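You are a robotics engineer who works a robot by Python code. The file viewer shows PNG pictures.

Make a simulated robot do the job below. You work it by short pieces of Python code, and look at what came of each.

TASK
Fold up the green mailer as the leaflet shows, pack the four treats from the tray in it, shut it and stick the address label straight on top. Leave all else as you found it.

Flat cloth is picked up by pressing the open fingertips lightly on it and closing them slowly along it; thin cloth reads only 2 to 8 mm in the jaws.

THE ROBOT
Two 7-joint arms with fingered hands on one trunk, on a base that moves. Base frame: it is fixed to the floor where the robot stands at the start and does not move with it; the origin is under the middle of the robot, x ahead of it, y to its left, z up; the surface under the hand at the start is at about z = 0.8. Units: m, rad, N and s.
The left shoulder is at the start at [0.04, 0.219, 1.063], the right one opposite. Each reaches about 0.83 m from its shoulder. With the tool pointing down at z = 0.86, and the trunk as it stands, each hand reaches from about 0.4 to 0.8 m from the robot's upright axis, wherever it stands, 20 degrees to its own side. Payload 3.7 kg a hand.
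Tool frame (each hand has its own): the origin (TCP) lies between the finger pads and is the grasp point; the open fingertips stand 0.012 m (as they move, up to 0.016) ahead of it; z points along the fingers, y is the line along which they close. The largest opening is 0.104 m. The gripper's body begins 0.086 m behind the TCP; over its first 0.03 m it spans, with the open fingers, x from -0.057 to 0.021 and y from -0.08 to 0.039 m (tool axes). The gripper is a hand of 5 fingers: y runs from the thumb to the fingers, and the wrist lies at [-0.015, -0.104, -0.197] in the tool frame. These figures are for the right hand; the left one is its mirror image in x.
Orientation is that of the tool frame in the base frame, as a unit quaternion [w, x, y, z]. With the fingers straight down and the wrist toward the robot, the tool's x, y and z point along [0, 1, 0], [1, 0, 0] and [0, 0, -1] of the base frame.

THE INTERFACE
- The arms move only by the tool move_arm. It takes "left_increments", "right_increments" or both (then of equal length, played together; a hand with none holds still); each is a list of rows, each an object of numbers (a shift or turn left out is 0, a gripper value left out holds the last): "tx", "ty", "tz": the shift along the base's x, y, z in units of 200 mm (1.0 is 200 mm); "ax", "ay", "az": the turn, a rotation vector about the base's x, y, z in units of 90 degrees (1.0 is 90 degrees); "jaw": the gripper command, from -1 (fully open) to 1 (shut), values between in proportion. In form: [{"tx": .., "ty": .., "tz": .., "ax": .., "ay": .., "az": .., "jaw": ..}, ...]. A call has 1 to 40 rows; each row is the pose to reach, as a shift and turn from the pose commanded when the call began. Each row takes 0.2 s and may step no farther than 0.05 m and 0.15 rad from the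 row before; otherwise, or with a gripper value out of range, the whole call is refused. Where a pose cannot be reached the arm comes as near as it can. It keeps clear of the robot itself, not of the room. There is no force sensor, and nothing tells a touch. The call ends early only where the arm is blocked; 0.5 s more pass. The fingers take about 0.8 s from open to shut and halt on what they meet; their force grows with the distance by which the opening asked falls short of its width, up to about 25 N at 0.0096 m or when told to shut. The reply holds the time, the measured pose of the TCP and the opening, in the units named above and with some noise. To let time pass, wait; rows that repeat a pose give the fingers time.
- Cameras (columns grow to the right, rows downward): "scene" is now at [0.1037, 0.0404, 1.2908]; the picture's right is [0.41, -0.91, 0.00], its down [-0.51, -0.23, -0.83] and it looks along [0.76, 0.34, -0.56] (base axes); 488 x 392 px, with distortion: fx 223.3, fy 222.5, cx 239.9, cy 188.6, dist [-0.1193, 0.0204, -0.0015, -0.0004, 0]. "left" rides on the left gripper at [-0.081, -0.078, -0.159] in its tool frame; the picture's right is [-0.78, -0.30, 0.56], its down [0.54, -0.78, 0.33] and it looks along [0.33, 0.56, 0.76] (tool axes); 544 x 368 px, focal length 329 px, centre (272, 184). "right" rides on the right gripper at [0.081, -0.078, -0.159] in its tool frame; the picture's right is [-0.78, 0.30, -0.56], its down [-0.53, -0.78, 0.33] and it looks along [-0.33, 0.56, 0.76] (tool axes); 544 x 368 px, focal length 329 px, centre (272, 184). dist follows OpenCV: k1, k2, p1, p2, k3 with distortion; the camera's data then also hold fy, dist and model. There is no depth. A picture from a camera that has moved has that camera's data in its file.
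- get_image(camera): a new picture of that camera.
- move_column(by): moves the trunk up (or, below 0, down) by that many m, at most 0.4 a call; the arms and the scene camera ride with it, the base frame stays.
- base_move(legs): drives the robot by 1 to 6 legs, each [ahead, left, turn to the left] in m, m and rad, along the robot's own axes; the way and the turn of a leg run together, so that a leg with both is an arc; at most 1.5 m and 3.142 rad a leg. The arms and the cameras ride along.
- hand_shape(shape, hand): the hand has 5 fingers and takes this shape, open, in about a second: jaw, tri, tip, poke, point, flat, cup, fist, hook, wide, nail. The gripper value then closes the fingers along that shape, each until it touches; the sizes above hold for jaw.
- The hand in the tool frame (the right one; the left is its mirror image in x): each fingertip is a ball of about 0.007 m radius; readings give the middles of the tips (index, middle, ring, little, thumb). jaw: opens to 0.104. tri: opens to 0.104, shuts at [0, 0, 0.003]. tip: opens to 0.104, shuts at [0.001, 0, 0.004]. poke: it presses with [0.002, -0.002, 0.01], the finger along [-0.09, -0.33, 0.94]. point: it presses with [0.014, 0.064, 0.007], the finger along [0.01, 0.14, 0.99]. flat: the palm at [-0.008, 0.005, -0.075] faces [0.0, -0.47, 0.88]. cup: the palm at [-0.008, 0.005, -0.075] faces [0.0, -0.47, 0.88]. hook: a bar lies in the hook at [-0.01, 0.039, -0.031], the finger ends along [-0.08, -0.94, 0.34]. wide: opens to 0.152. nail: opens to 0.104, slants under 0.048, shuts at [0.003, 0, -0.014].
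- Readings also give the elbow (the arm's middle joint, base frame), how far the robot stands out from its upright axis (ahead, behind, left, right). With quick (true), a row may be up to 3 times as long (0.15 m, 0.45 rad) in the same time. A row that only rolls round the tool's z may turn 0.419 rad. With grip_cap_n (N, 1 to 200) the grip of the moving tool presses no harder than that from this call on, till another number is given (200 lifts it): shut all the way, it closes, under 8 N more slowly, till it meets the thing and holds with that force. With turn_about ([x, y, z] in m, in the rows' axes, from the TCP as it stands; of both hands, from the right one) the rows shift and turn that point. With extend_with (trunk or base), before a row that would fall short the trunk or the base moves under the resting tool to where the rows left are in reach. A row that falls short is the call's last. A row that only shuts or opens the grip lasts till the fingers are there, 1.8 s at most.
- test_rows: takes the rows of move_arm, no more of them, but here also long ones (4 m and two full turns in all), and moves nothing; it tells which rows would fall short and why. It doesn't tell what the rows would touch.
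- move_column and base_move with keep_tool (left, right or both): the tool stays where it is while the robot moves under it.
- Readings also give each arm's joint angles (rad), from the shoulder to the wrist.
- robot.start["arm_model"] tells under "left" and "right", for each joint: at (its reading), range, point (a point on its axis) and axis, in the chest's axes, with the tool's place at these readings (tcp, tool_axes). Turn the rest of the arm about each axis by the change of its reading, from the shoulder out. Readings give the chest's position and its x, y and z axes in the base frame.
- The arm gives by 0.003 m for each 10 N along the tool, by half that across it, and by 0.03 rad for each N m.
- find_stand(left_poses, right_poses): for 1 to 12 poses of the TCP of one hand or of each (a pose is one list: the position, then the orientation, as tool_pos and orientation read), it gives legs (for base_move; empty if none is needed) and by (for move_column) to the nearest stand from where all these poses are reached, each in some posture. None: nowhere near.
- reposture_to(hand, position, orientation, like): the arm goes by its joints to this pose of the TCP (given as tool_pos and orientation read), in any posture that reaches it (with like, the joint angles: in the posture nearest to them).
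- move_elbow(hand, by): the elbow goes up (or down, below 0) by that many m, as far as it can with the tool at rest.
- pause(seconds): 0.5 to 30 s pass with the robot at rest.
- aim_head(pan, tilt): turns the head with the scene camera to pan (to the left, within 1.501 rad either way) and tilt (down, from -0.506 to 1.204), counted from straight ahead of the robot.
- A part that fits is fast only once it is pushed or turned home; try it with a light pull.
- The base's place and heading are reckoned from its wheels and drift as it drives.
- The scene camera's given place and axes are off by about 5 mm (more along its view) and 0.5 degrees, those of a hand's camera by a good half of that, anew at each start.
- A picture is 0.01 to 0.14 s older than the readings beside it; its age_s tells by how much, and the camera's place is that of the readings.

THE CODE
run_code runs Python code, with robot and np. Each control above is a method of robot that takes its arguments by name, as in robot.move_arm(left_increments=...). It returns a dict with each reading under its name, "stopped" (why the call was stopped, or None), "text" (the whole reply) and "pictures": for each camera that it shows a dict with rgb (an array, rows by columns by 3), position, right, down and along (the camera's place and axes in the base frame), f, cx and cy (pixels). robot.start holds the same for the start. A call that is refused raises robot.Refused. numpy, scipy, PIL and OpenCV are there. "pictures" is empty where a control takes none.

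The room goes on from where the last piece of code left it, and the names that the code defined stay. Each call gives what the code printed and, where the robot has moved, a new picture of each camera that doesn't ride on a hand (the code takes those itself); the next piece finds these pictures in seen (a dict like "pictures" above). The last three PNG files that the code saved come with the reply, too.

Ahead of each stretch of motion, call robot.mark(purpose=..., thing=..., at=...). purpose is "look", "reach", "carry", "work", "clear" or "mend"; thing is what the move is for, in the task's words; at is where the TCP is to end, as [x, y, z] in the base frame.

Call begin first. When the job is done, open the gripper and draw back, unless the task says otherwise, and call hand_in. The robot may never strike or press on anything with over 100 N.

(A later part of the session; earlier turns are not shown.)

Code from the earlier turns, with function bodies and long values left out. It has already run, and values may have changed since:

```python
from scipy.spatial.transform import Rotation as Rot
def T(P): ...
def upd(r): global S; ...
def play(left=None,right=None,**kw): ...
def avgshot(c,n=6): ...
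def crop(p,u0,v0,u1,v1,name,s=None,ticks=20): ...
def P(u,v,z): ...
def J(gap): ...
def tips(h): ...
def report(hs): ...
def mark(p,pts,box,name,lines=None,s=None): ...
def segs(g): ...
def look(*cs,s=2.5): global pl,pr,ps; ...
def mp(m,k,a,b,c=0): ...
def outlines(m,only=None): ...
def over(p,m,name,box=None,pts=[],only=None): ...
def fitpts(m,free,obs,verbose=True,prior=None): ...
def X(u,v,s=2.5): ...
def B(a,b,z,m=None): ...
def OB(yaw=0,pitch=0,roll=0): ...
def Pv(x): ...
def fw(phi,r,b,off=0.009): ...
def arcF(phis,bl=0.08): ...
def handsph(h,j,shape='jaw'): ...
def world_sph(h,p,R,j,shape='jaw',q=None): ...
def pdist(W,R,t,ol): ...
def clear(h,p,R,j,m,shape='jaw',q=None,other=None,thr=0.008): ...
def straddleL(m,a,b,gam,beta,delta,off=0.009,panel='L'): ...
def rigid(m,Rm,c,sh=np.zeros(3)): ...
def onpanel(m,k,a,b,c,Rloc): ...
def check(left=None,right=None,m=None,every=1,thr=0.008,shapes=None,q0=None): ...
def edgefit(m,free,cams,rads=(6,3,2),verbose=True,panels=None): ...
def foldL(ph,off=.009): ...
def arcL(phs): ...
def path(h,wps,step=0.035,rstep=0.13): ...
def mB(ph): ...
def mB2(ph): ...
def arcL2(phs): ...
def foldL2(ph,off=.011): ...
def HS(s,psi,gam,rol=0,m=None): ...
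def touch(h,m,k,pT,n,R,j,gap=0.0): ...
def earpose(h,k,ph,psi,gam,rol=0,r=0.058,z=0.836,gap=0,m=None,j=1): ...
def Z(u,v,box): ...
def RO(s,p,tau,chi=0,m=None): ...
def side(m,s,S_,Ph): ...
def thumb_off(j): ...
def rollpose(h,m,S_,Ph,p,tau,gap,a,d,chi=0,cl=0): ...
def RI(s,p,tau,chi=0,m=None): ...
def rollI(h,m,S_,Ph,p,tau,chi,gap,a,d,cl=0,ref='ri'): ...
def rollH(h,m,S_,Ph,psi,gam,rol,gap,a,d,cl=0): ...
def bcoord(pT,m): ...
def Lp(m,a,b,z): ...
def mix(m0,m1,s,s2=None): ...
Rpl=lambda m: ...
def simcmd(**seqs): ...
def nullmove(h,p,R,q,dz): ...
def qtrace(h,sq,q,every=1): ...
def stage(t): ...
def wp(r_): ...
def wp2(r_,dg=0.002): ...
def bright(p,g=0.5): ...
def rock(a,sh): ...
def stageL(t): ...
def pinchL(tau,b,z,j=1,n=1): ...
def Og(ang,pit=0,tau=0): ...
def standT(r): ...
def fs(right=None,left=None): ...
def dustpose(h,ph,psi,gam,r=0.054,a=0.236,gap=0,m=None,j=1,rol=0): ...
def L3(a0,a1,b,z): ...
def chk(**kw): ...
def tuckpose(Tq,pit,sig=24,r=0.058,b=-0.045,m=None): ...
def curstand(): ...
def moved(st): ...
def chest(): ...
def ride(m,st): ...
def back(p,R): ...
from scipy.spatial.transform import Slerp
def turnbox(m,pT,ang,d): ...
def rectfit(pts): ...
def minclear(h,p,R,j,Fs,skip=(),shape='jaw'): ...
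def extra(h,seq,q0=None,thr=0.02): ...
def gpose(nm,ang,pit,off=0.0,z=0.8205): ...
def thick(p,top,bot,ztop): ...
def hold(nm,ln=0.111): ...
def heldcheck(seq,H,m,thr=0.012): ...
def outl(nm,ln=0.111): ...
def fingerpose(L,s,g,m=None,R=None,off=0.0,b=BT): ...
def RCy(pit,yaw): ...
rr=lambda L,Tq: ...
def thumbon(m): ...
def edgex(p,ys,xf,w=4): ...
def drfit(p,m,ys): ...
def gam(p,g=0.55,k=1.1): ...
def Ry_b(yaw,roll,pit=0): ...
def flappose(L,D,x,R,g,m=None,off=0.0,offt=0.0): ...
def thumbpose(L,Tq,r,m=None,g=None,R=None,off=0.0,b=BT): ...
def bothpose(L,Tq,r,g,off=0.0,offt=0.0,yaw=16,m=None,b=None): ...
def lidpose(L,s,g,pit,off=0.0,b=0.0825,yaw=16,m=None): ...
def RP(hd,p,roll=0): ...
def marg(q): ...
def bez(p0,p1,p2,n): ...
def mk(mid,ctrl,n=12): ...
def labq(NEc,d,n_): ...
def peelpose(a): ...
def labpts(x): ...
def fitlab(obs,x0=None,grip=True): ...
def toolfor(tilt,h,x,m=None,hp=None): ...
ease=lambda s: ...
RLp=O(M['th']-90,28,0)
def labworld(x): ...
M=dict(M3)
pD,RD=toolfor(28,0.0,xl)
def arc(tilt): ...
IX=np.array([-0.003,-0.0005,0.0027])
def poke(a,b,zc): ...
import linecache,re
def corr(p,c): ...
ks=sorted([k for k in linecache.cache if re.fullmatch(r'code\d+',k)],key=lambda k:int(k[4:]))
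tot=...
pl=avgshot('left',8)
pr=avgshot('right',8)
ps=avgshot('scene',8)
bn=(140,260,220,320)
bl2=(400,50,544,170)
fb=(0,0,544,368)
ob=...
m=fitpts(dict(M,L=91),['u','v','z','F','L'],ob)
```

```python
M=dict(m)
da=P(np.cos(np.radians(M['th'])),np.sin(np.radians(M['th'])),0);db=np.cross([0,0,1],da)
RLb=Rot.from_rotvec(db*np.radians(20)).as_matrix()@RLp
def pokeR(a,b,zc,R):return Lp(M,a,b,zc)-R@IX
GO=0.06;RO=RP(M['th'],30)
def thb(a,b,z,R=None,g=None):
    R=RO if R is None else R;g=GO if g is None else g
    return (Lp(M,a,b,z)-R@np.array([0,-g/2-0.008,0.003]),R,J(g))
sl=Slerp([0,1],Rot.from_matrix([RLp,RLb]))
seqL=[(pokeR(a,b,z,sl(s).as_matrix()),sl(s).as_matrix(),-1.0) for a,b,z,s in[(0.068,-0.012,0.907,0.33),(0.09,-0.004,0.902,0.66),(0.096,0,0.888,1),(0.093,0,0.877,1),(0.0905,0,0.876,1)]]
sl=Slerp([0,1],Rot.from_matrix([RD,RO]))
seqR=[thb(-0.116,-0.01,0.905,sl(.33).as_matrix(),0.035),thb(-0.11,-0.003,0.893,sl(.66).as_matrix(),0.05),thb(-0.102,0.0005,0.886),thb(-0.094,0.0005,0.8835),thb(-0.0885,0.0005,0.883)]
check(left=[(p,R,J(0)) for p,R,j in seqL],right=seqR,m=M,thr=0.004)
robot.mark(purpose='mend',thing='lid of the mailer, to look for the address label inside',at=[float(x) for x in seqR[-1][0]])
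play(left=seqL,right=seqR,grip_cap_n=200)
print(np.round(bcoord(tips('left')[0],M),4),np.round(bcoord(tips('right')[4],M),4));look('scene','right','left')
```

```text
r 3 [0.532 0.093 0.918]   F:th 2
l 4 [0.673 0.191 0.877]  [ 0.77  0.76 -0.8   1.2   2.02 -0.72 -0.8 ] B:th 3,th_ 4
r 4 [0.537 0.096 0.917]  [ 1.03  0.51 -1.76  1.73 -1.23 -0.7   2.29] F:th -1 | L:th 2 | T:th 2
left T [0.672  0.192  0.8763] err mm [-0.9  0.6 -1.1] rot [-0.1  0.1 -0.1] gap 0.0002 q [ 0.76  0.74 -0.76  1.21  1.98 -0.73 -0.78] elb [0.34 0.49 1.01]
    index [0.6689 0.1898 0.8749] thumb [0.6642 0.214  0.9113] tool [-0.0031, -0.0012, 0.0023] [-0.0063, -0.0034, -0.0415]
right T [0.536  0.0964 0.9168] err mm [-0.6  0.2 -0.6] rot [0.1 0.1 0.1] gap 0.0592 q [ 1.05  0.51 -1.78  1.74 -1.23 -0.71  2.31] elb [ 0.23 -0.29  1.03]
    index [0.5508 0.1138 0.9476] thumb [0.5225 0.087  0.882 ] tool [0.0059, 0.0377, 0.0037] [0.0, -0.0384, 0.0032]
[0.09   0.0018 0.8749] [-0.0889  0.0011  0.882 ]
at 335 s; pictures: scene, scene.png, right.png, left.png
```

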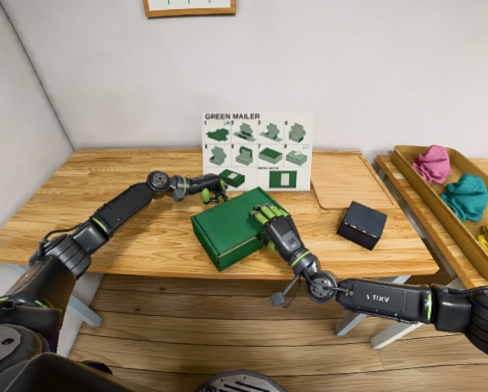

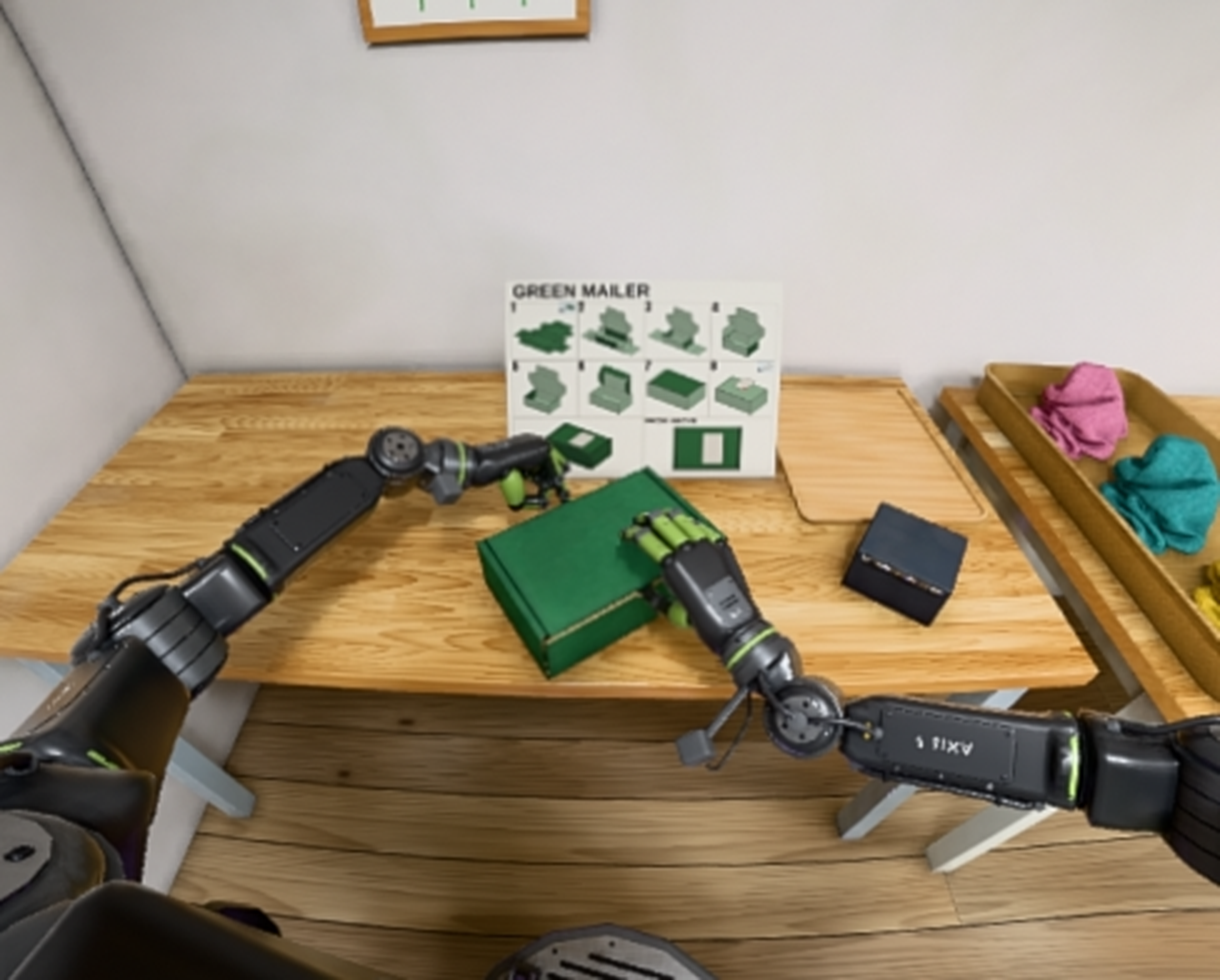

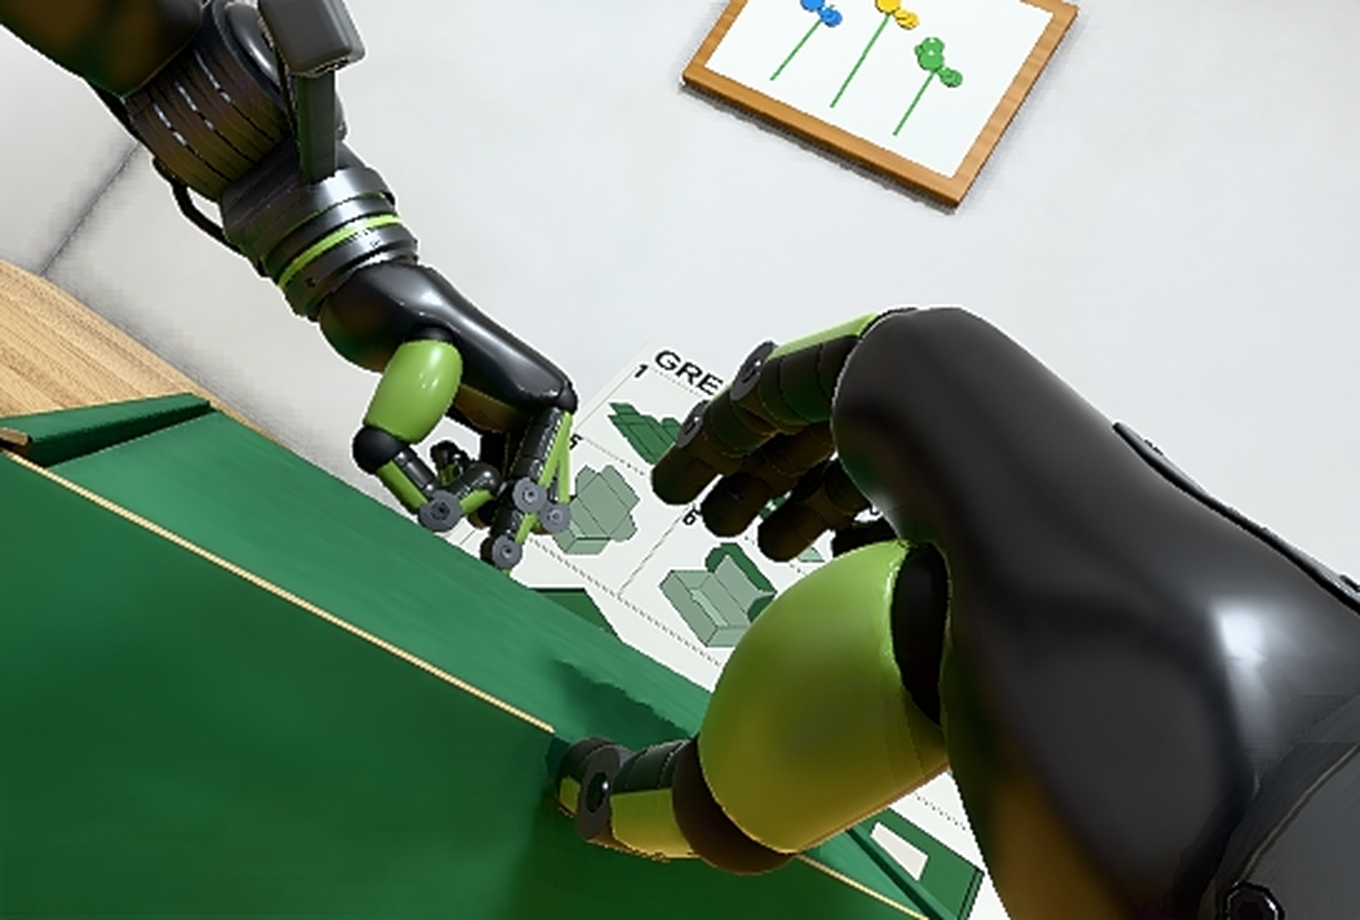

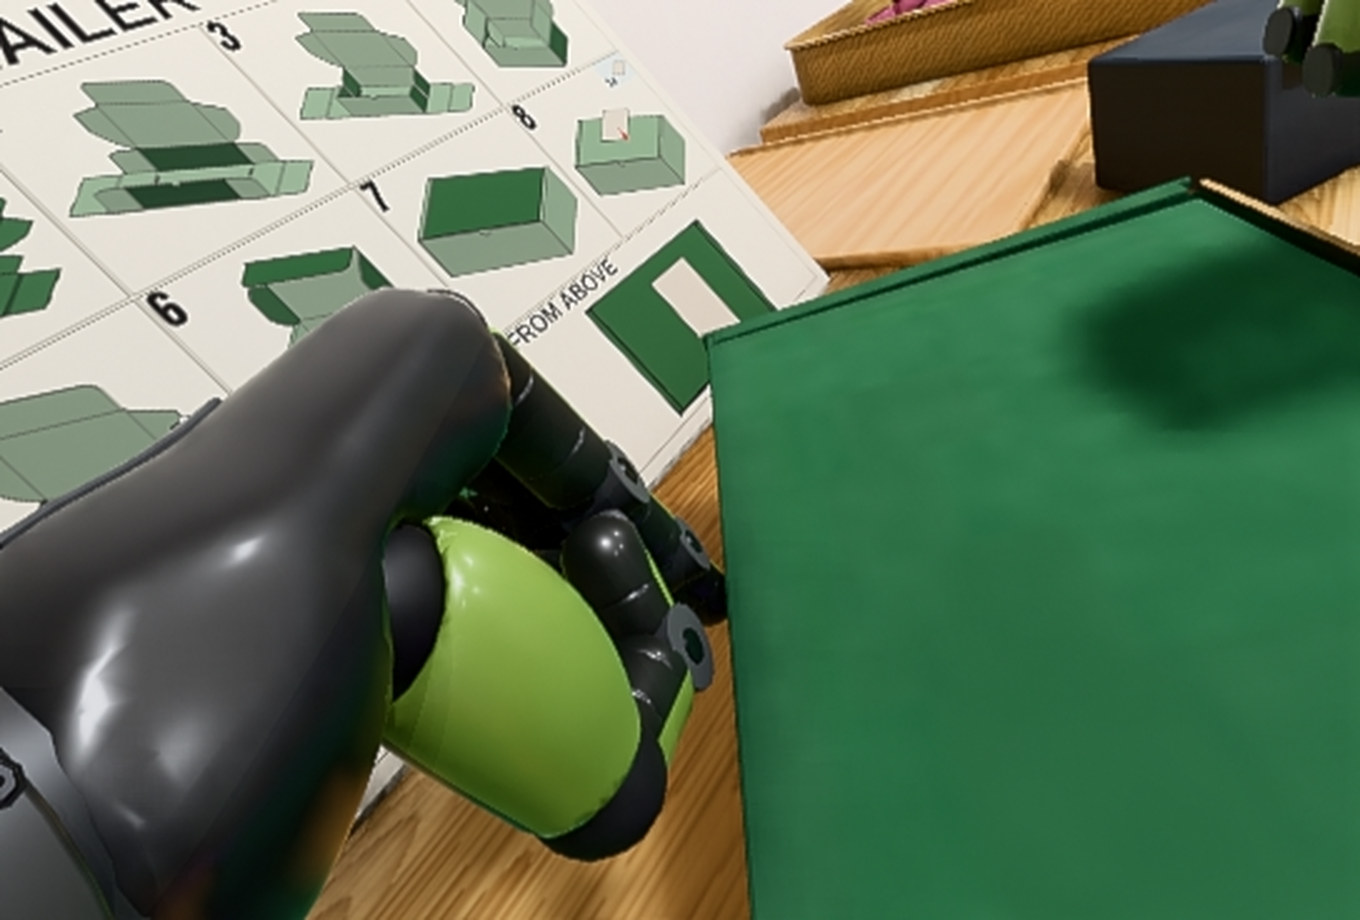

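```python
pr=avgshot('right',8);pl=avgshot('left',8)
over(gam(pr,0.6,1),M,'a',only=['L','F','Sl','Sr']);bn=(190,270,290,350);mark(gam(pr,0.5,1.2),[tips('right')[4]],bn,'b',outlines(M,['F']));over(gam(pl,0.7,1),M,'c',box=(420,40,544,130),only=['L','F','Sr'])
```

```text
at 335 s; pictures: a.png, b.png, c.png
```

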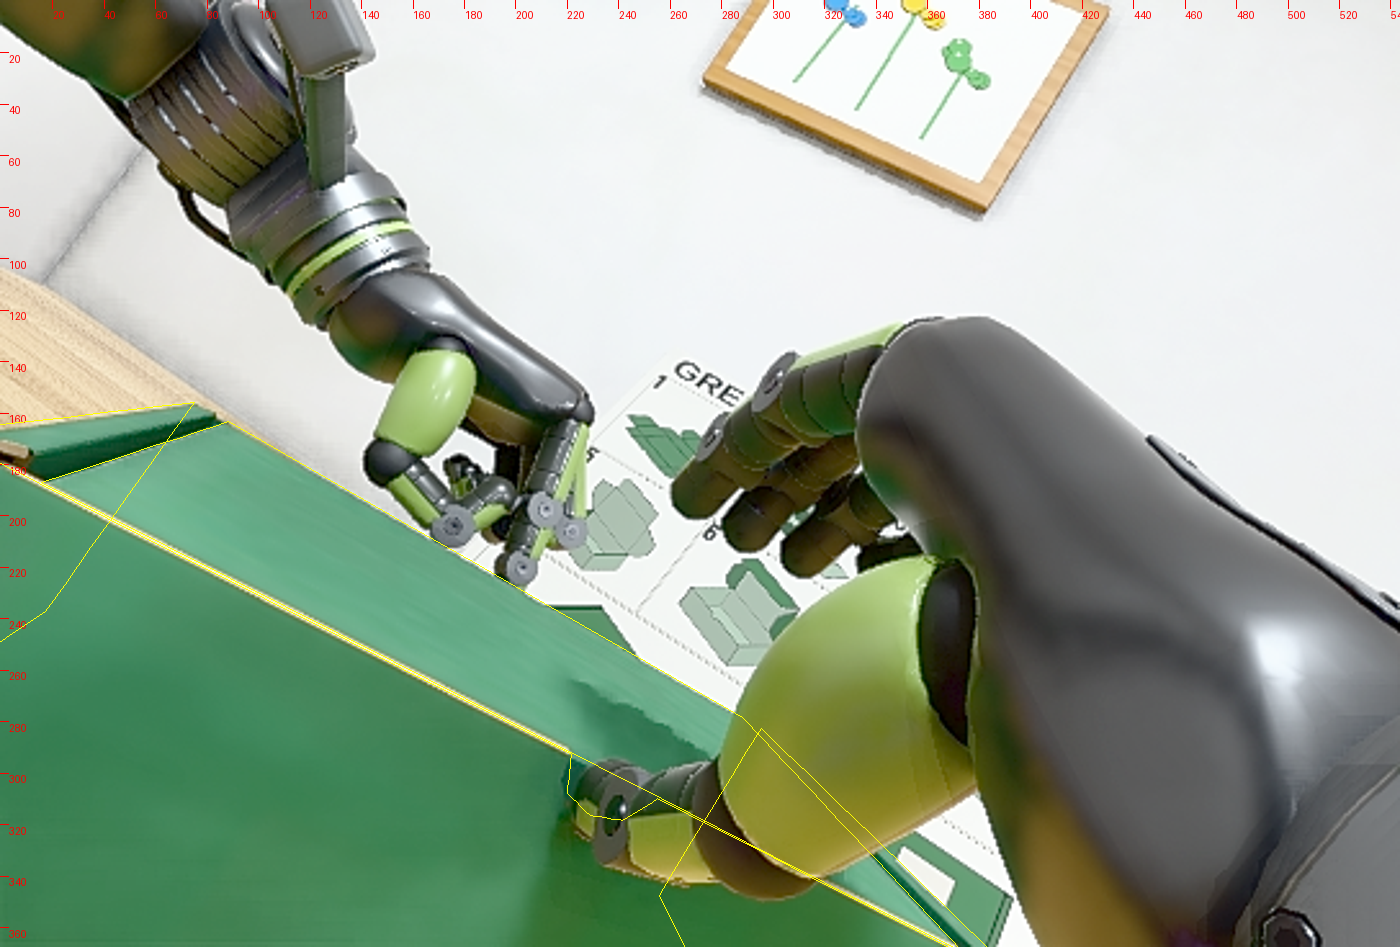

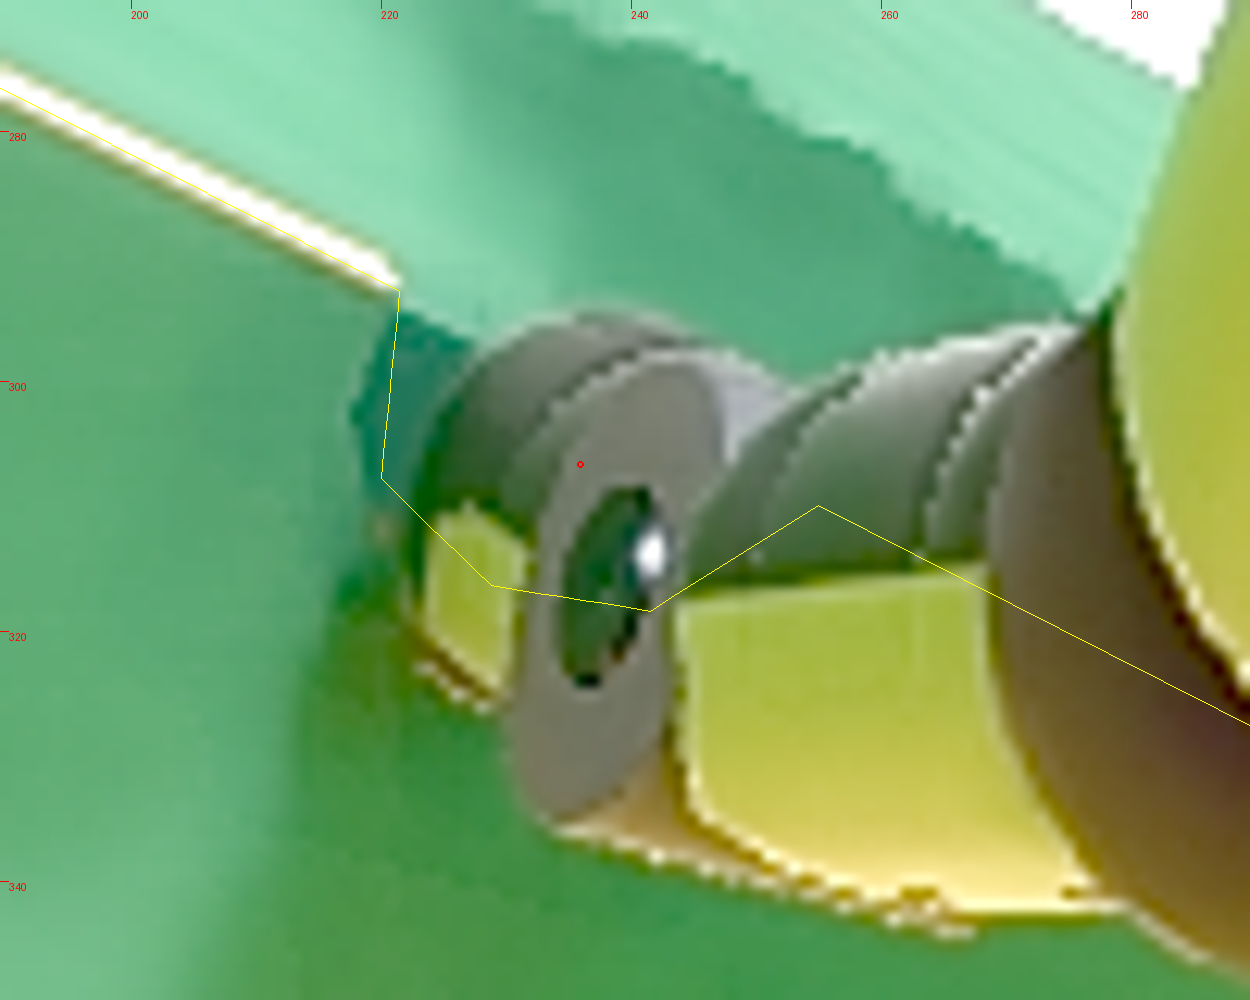

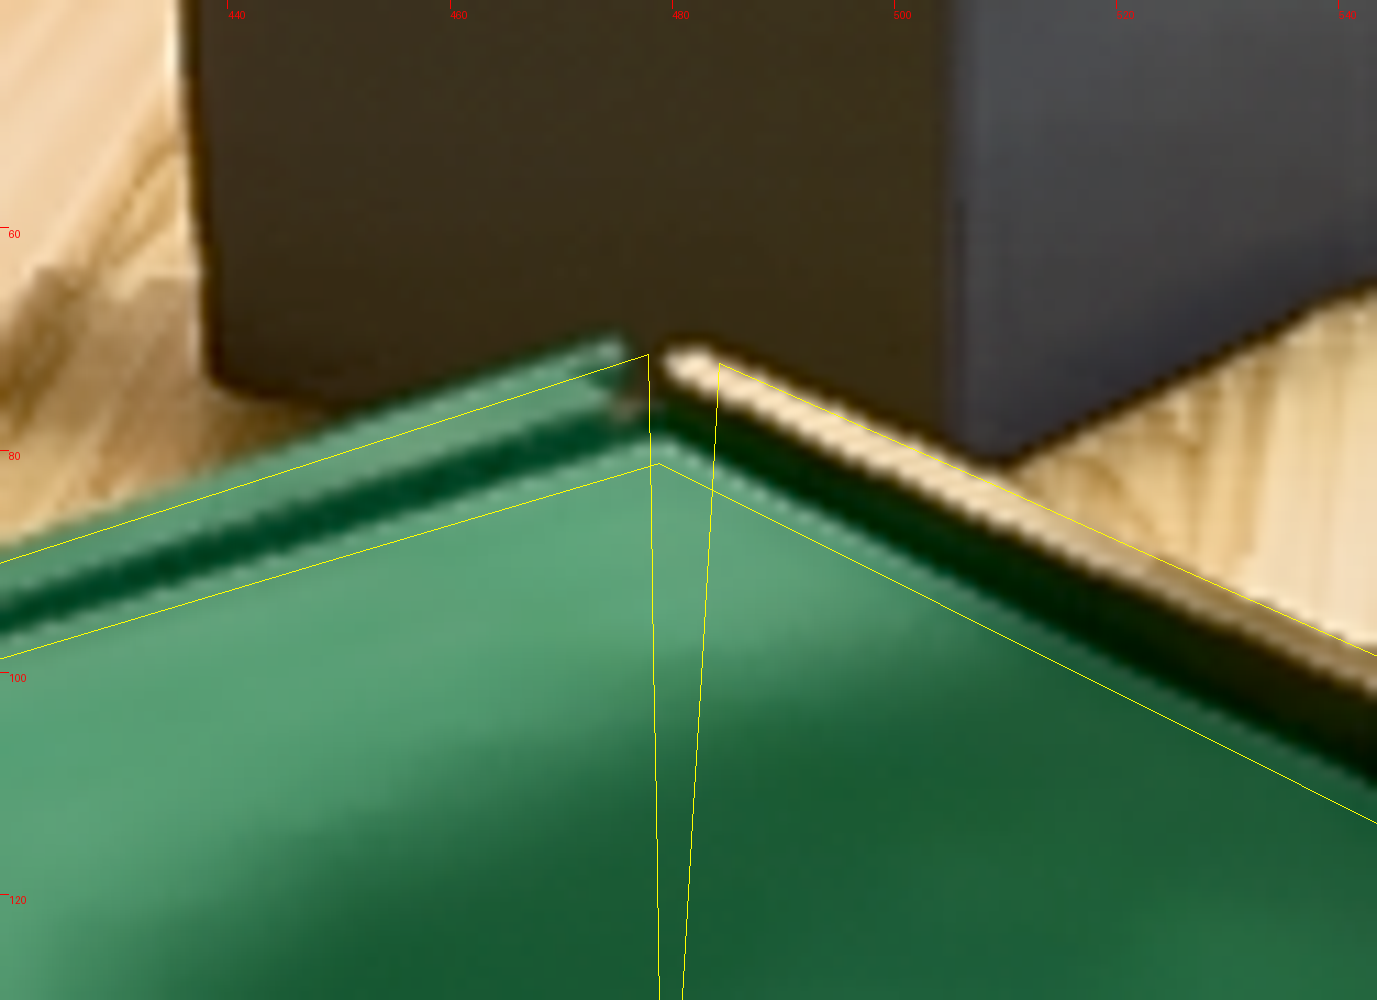

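```python
HG=np.array([0.0811,0.8843])
def lidarc(phi,R=0.1632,z0=0.8822):
    a0=np.arcsin((z0-HG[1])/R)+np.radians(phi);return HG[0]-R*np.cos(a0),0.0005,HG[1]+R*np.sin(a0)
seqR=[thb(-0.0845,0.0005,0.8822),thb(*lidarc(0))]+[thb(*lidarc(f)) for f in(1,3,6,9,12)]
play(right=seqR);report(['left'])
print(np.round(bcoord(tips('left')[0],M),4),np.round(bcoord(tips('right')[4],M),4));look('scene','right','left')
```

```text
right T [0.5436 0.1022 0.9501] err mm [-0.8  0.6 -0.5] rot [0.1 0.1 0.1] gap 0.0593 q [ 1.11  0.51 -1.76  1.8  -1.1  -0.69  2.22] elb [ 0.24 -0.29  1.05]
    index [0.5583 0.1196 0.9809] thumb [0.53   0.0928 0.9153] tool [0.0059, 0.0377, 0.0037] [0.0, -0.0384, 0.0032]
left T [0.6724 0.1917 0.876 ] err mm [-0.5  0.3 -1.4] rot [-0.1  0.1 -0.1] gap 0.0002 q [ 0.76  0.74 -0.76  1.21  1.98 -0.73 -0.77] elb [0.34 0.49 1.01]
    index [0.6712 0.1886 0.8752] thumb [0.6647 0.2138 0.911 ] tool [-0.0023, 0.0008, 0.0024] [-0.0063, -0.0034, -0.0415]
[ 0.0912 -0.0004  0.8752] [-0.0793  0.0015  0.9153]
at 337 s; pictures: scene, scene.png, right.png, left.png
```

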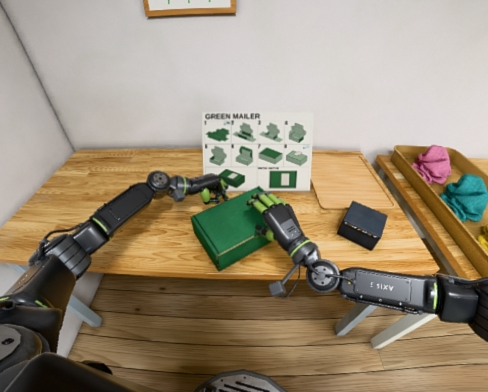

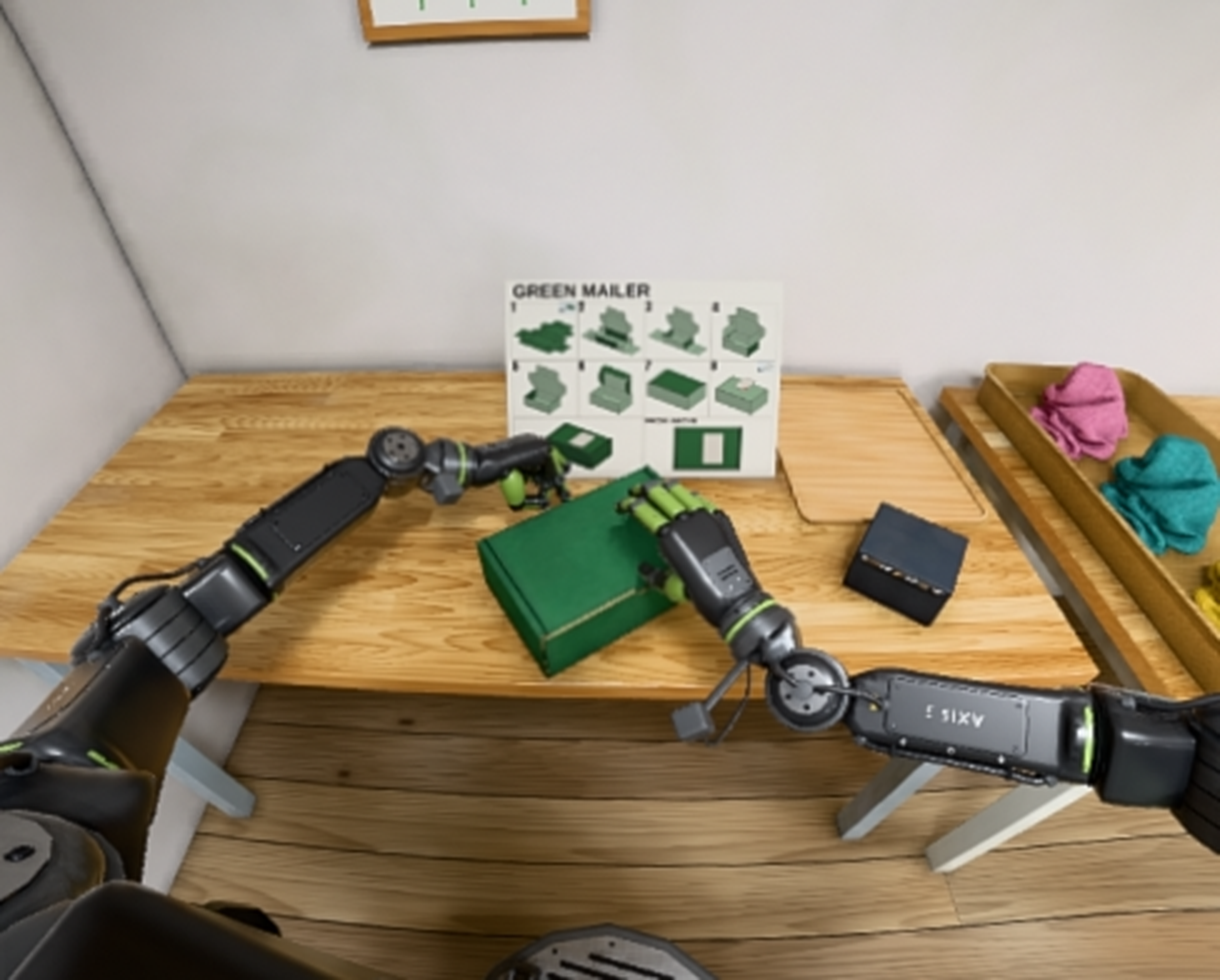

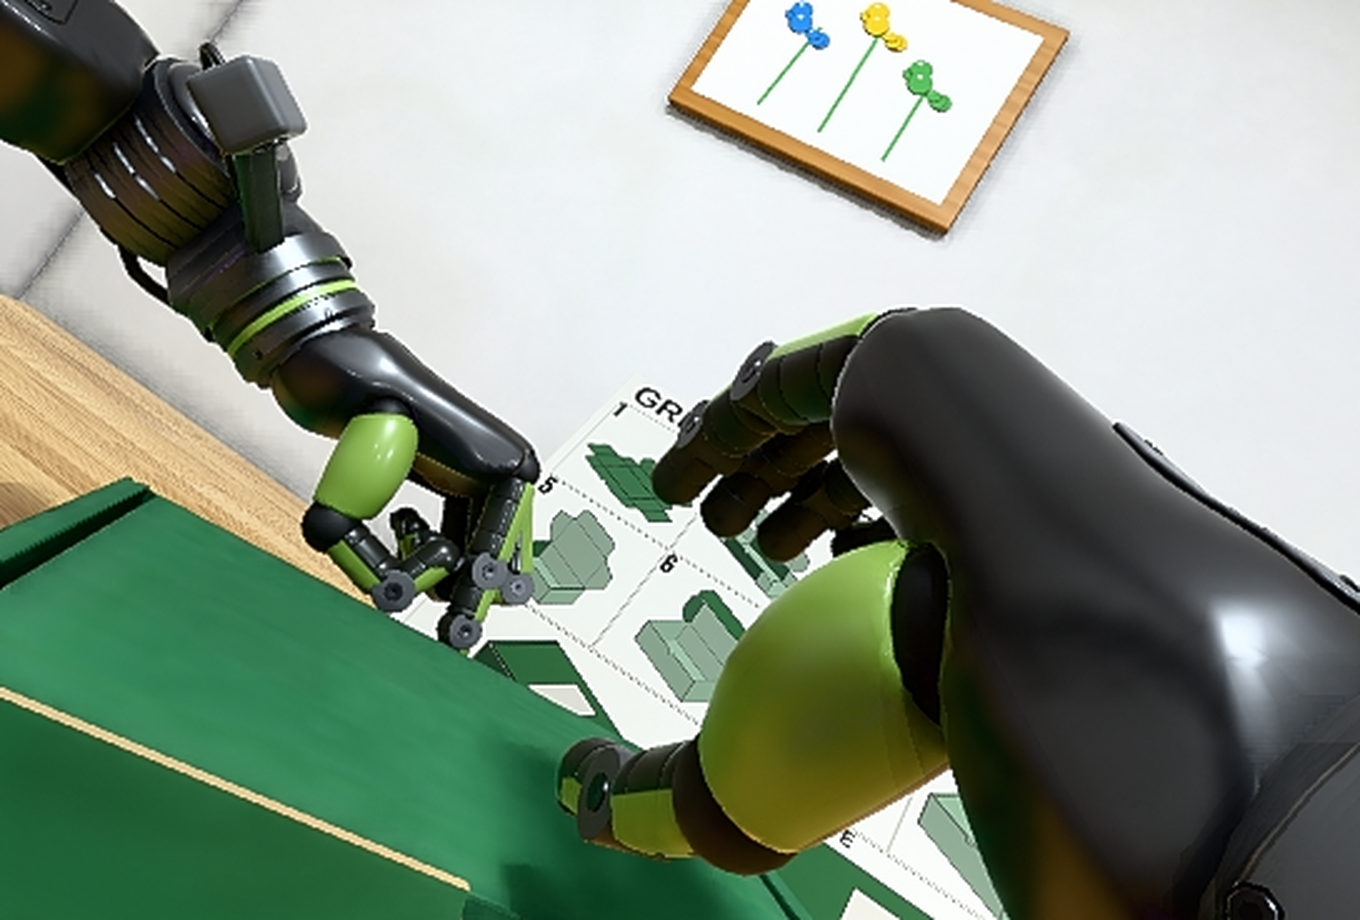

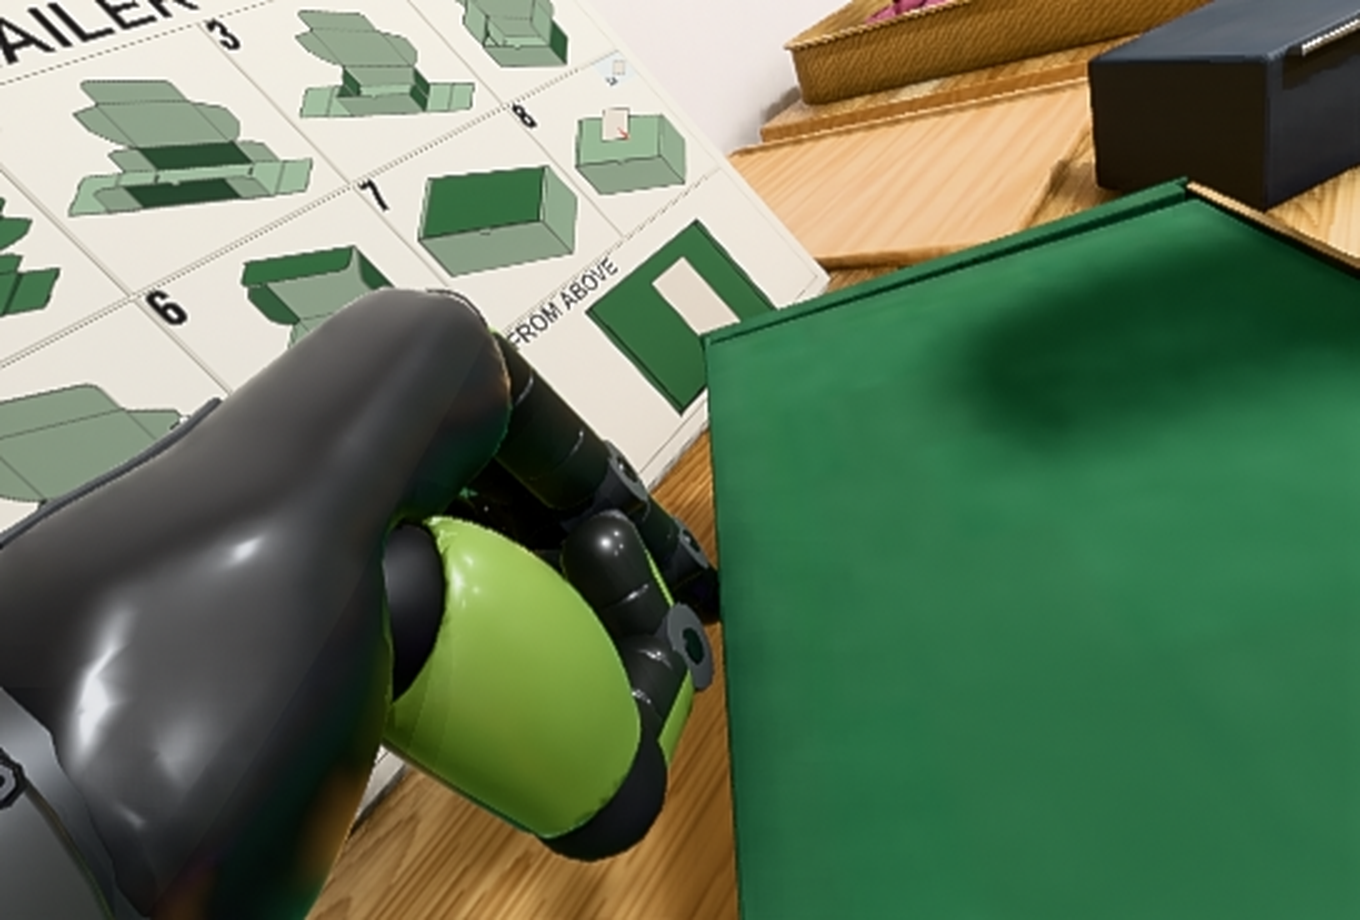

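```python
pr_old,pl_old=pr,pl
pr=avgshot('right',8);pl=avgshot('left',8)
over(gam(pr,0.6,1),M,'a',box=(0,180,340,368),only=['L','F','Sl','Sr']);over(gam(pl,0.7,1),M,'c',box=(420,40,544,130),only=['L','F','Sr'])
```

```text
at 337 s; pictures: a.png, c.png
```

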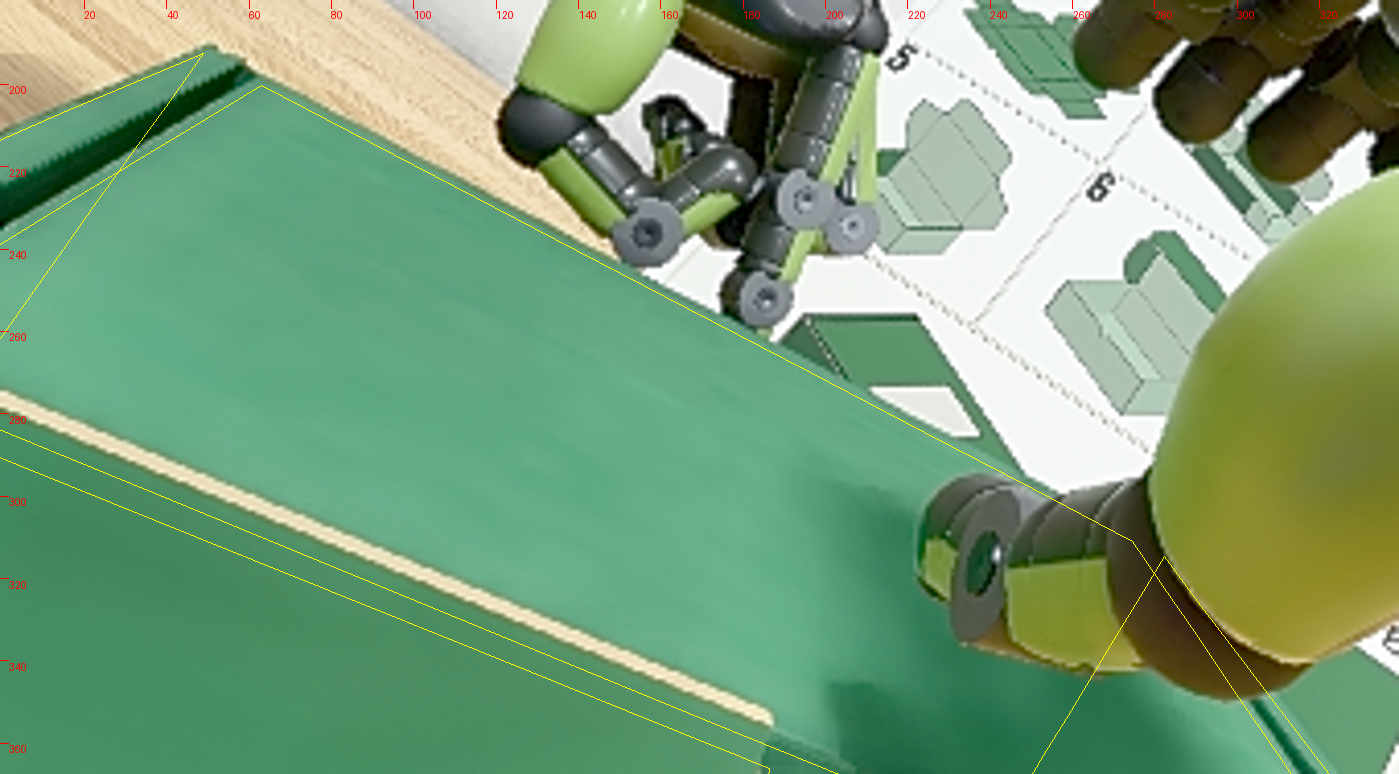

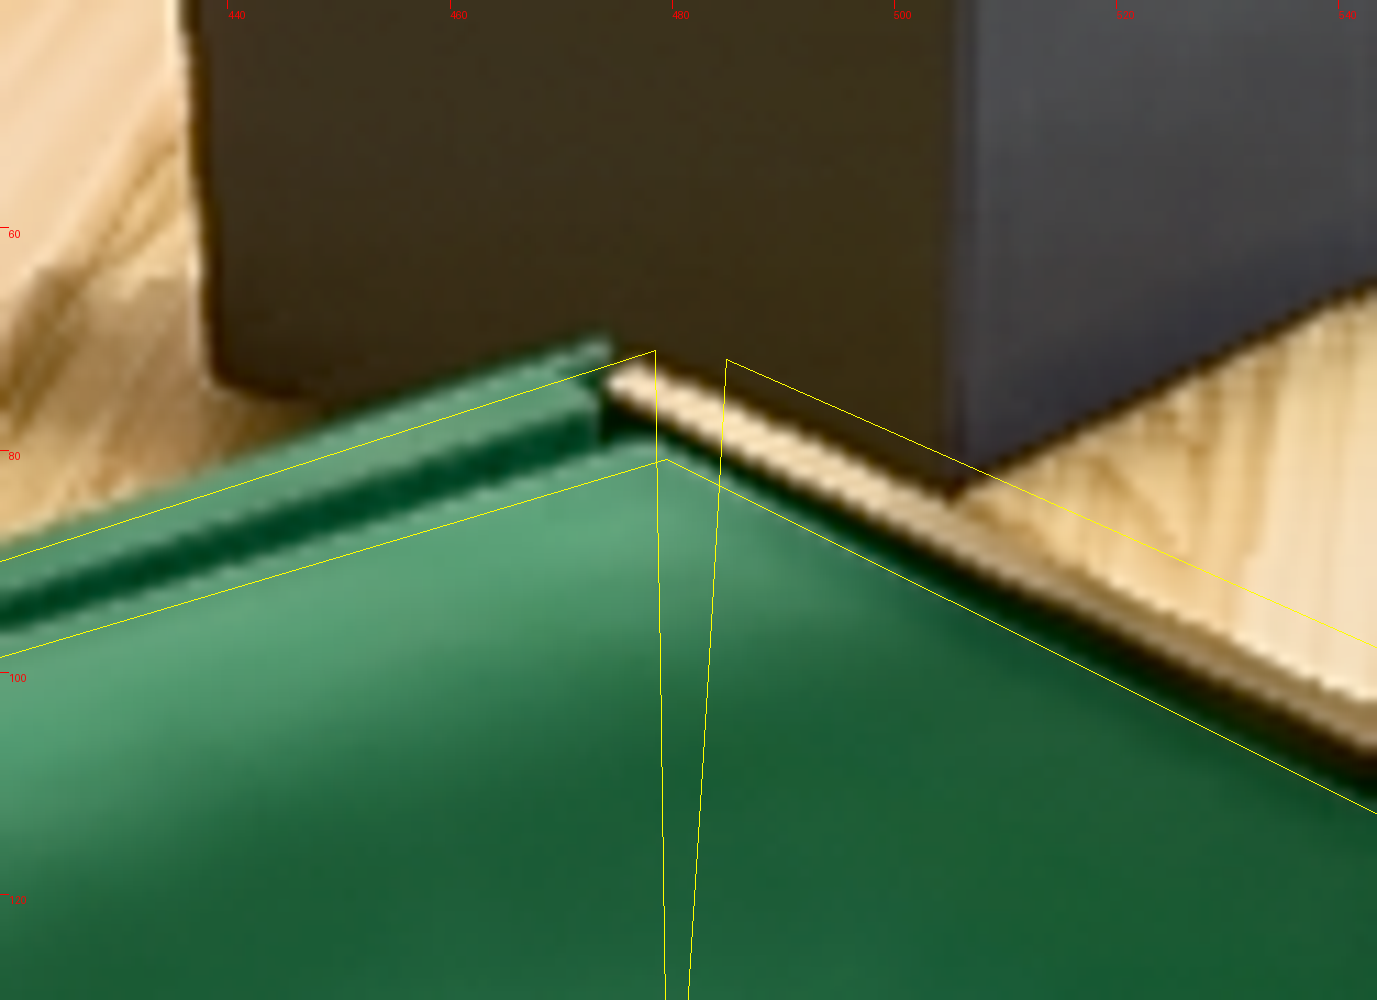

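```python
ba_=(0,180,340,368);bc_=(420,40,544,130)
ob=[(pr,'F',-0.1643,0.011,*Z(768,718,ba_)),(pr,'F',(-0.1643,-0.1),(-0.1643,0.1),*Z(0,399,ba_)),(pr,'L',(0.3235,-0.1),(0.3235,0.1),*Z(810,748,ba_)),(pr,'L',(0.1645,-0.1),(0.1645,0.1),*Z(255,72,ba_)),(pr,'L',(0.1645,-0.1),(0.1645,0.1),*Z(1020,472,ba_)),(pr,'L',(0.2,0.1165),(0.3,0.1165),*Z(0,230,ba_)),(pr,'Sl',0.083,0.213,*Z(205,46,ba_)),
(pl,'F',-0.1643,-0.1255,*Z(622,375,bc_)),(pl,'F',(-0.1643,-0.1),(-0.1643,0.1),*Z(1376,728,bc_)),(pl,'L',0.3235,-0.1165,*Z(645,437,bc_)),(pl,'L',(0.3235,-0.1),(0.3235,0.1),*Z(1376,795,bc_)),(pl,'Sr',-0.083,-0.213,*Z(607,342,bc_)),(pl,'L',(0.1645,-0.1),(0.1645,0.1),*X(738,915)),(pl,'L',(0.1645,-0.1),(0.1645,0.1),*X(706,350))]
m=fitpts(M,['u','v','z','F','L','th'],ob)
for nm,x in[('wall top',mp(m,'F',-0.1643,0)),('lid edge',mp(m,'L',0.3235,0)),('hinge',mp(m,'L',0.1645,0))]:print(nm,np.round(bcoord(x,M),4),np.round(bcoord(x,m),4))
for pit in(45,55):
    R=RP(M['th'],pit);check(right=[thb(-0.085,0,0.883,R,0.06),thb(-0.07,0,0.94,R,0.06)],m=m,thr=0.004)
```

```text
{'u': 0.5977, 'v': 0.1388, 'z': 0.8024, 'F': 89.7947, 'L': 90.4628, 'th': 34.8793} [-0.2  0.1 -0.1 -1.7 -0.4 -0.   0.4  0.6 -0.3 -0.  -0.  -0.  -0.6  1.  -1.1  1.3  0.3  0.9 -0.1]
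wall top [-0.0788  0.0006  0.8857] [-0.0813  0.      0.8857]
lid edge [-0.0754  0.0006  0.8838] [-0.0779  0.      0.8838]
hinge [0.0836 0.0007 0.8869] [ 0.0811 -0.      0.8869]
r 0 [0.547 0.102 0.912]   F:th -0 | L:th 1 | T:th 1
r 1 [0.559 0.111 0.969]  [ 1.4   0.44 -1.86  1.84 -0.43 -0.62  1.89] 
r 0 [0.55  0.105 0.907]   F:th -0 | L:th 1 | T:th 1
r 1 [0.563 0.114 0.964]  [ 1.59  0.37 -1.97  1.81 -0.1  -0.59  1.8 ]
at 337 s; pictures: none, as the robot has not moved
```

```python
M=dict(m);R30=RO;RO=RP(M['th'],48)
sl=Slerp([0,1],Rot.from_matrix([R30,RO]))
seqR=[thb(-0.088,0.0005,0.906,sl(.34).as_matrix()),thb(-0.092,0,0.896,sl(.67).as_matrix()),thb(-0.091,0,0.888),thb(-0.0885,0,0.8845),thb(-0.086,0,0.8835)]
robot.mark(purpose='mend',thing='lid of the mailer, to look for the address label inside',at=[float(x) for x in seqR[-1][0]])
play(right=seqR)
print(np.round(bcoord(tips('left')[0],M),4),np.round(bcoord(tips('right')[4],M),4))
pr=avgshot('right',8);pl=avgshot('left',8)
over(gam(pr,0.6,1),M,'a',only=['L','F','Sl','Sr']);mark(gam(pr,0.5,1.2),[tips('right')[4]],bn,'b',outlines(M,['F','L']));over(gam(pl,0.7,1),M,'c',box=(420,40,544,130),only=['L','F','Sr'])
```

```text
right T [0.5478 0.1055 0.9107] err mm [-0.9  0.8 -0.5] rot [ 0.4 -0.1 -0. ] gap 0.0596 q [ 1.3   0.45 -1.9   1.8  -0.55 -0.61  1.94] elb [ 0.27 -0.28  1.09]
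    index [0.5694 0.1276 0.9334] thumb [0.5262 0.0905 0.8825] tool [0.0059, 0.0377, 0.0037] [0.0, -0.0384, 0.0032]
[ 0.0886 -0.0011  0.8752] [-0.0863  0.0013  0.8825]
at 338 s; pictures: scene, a.png, b.png, c.png
```

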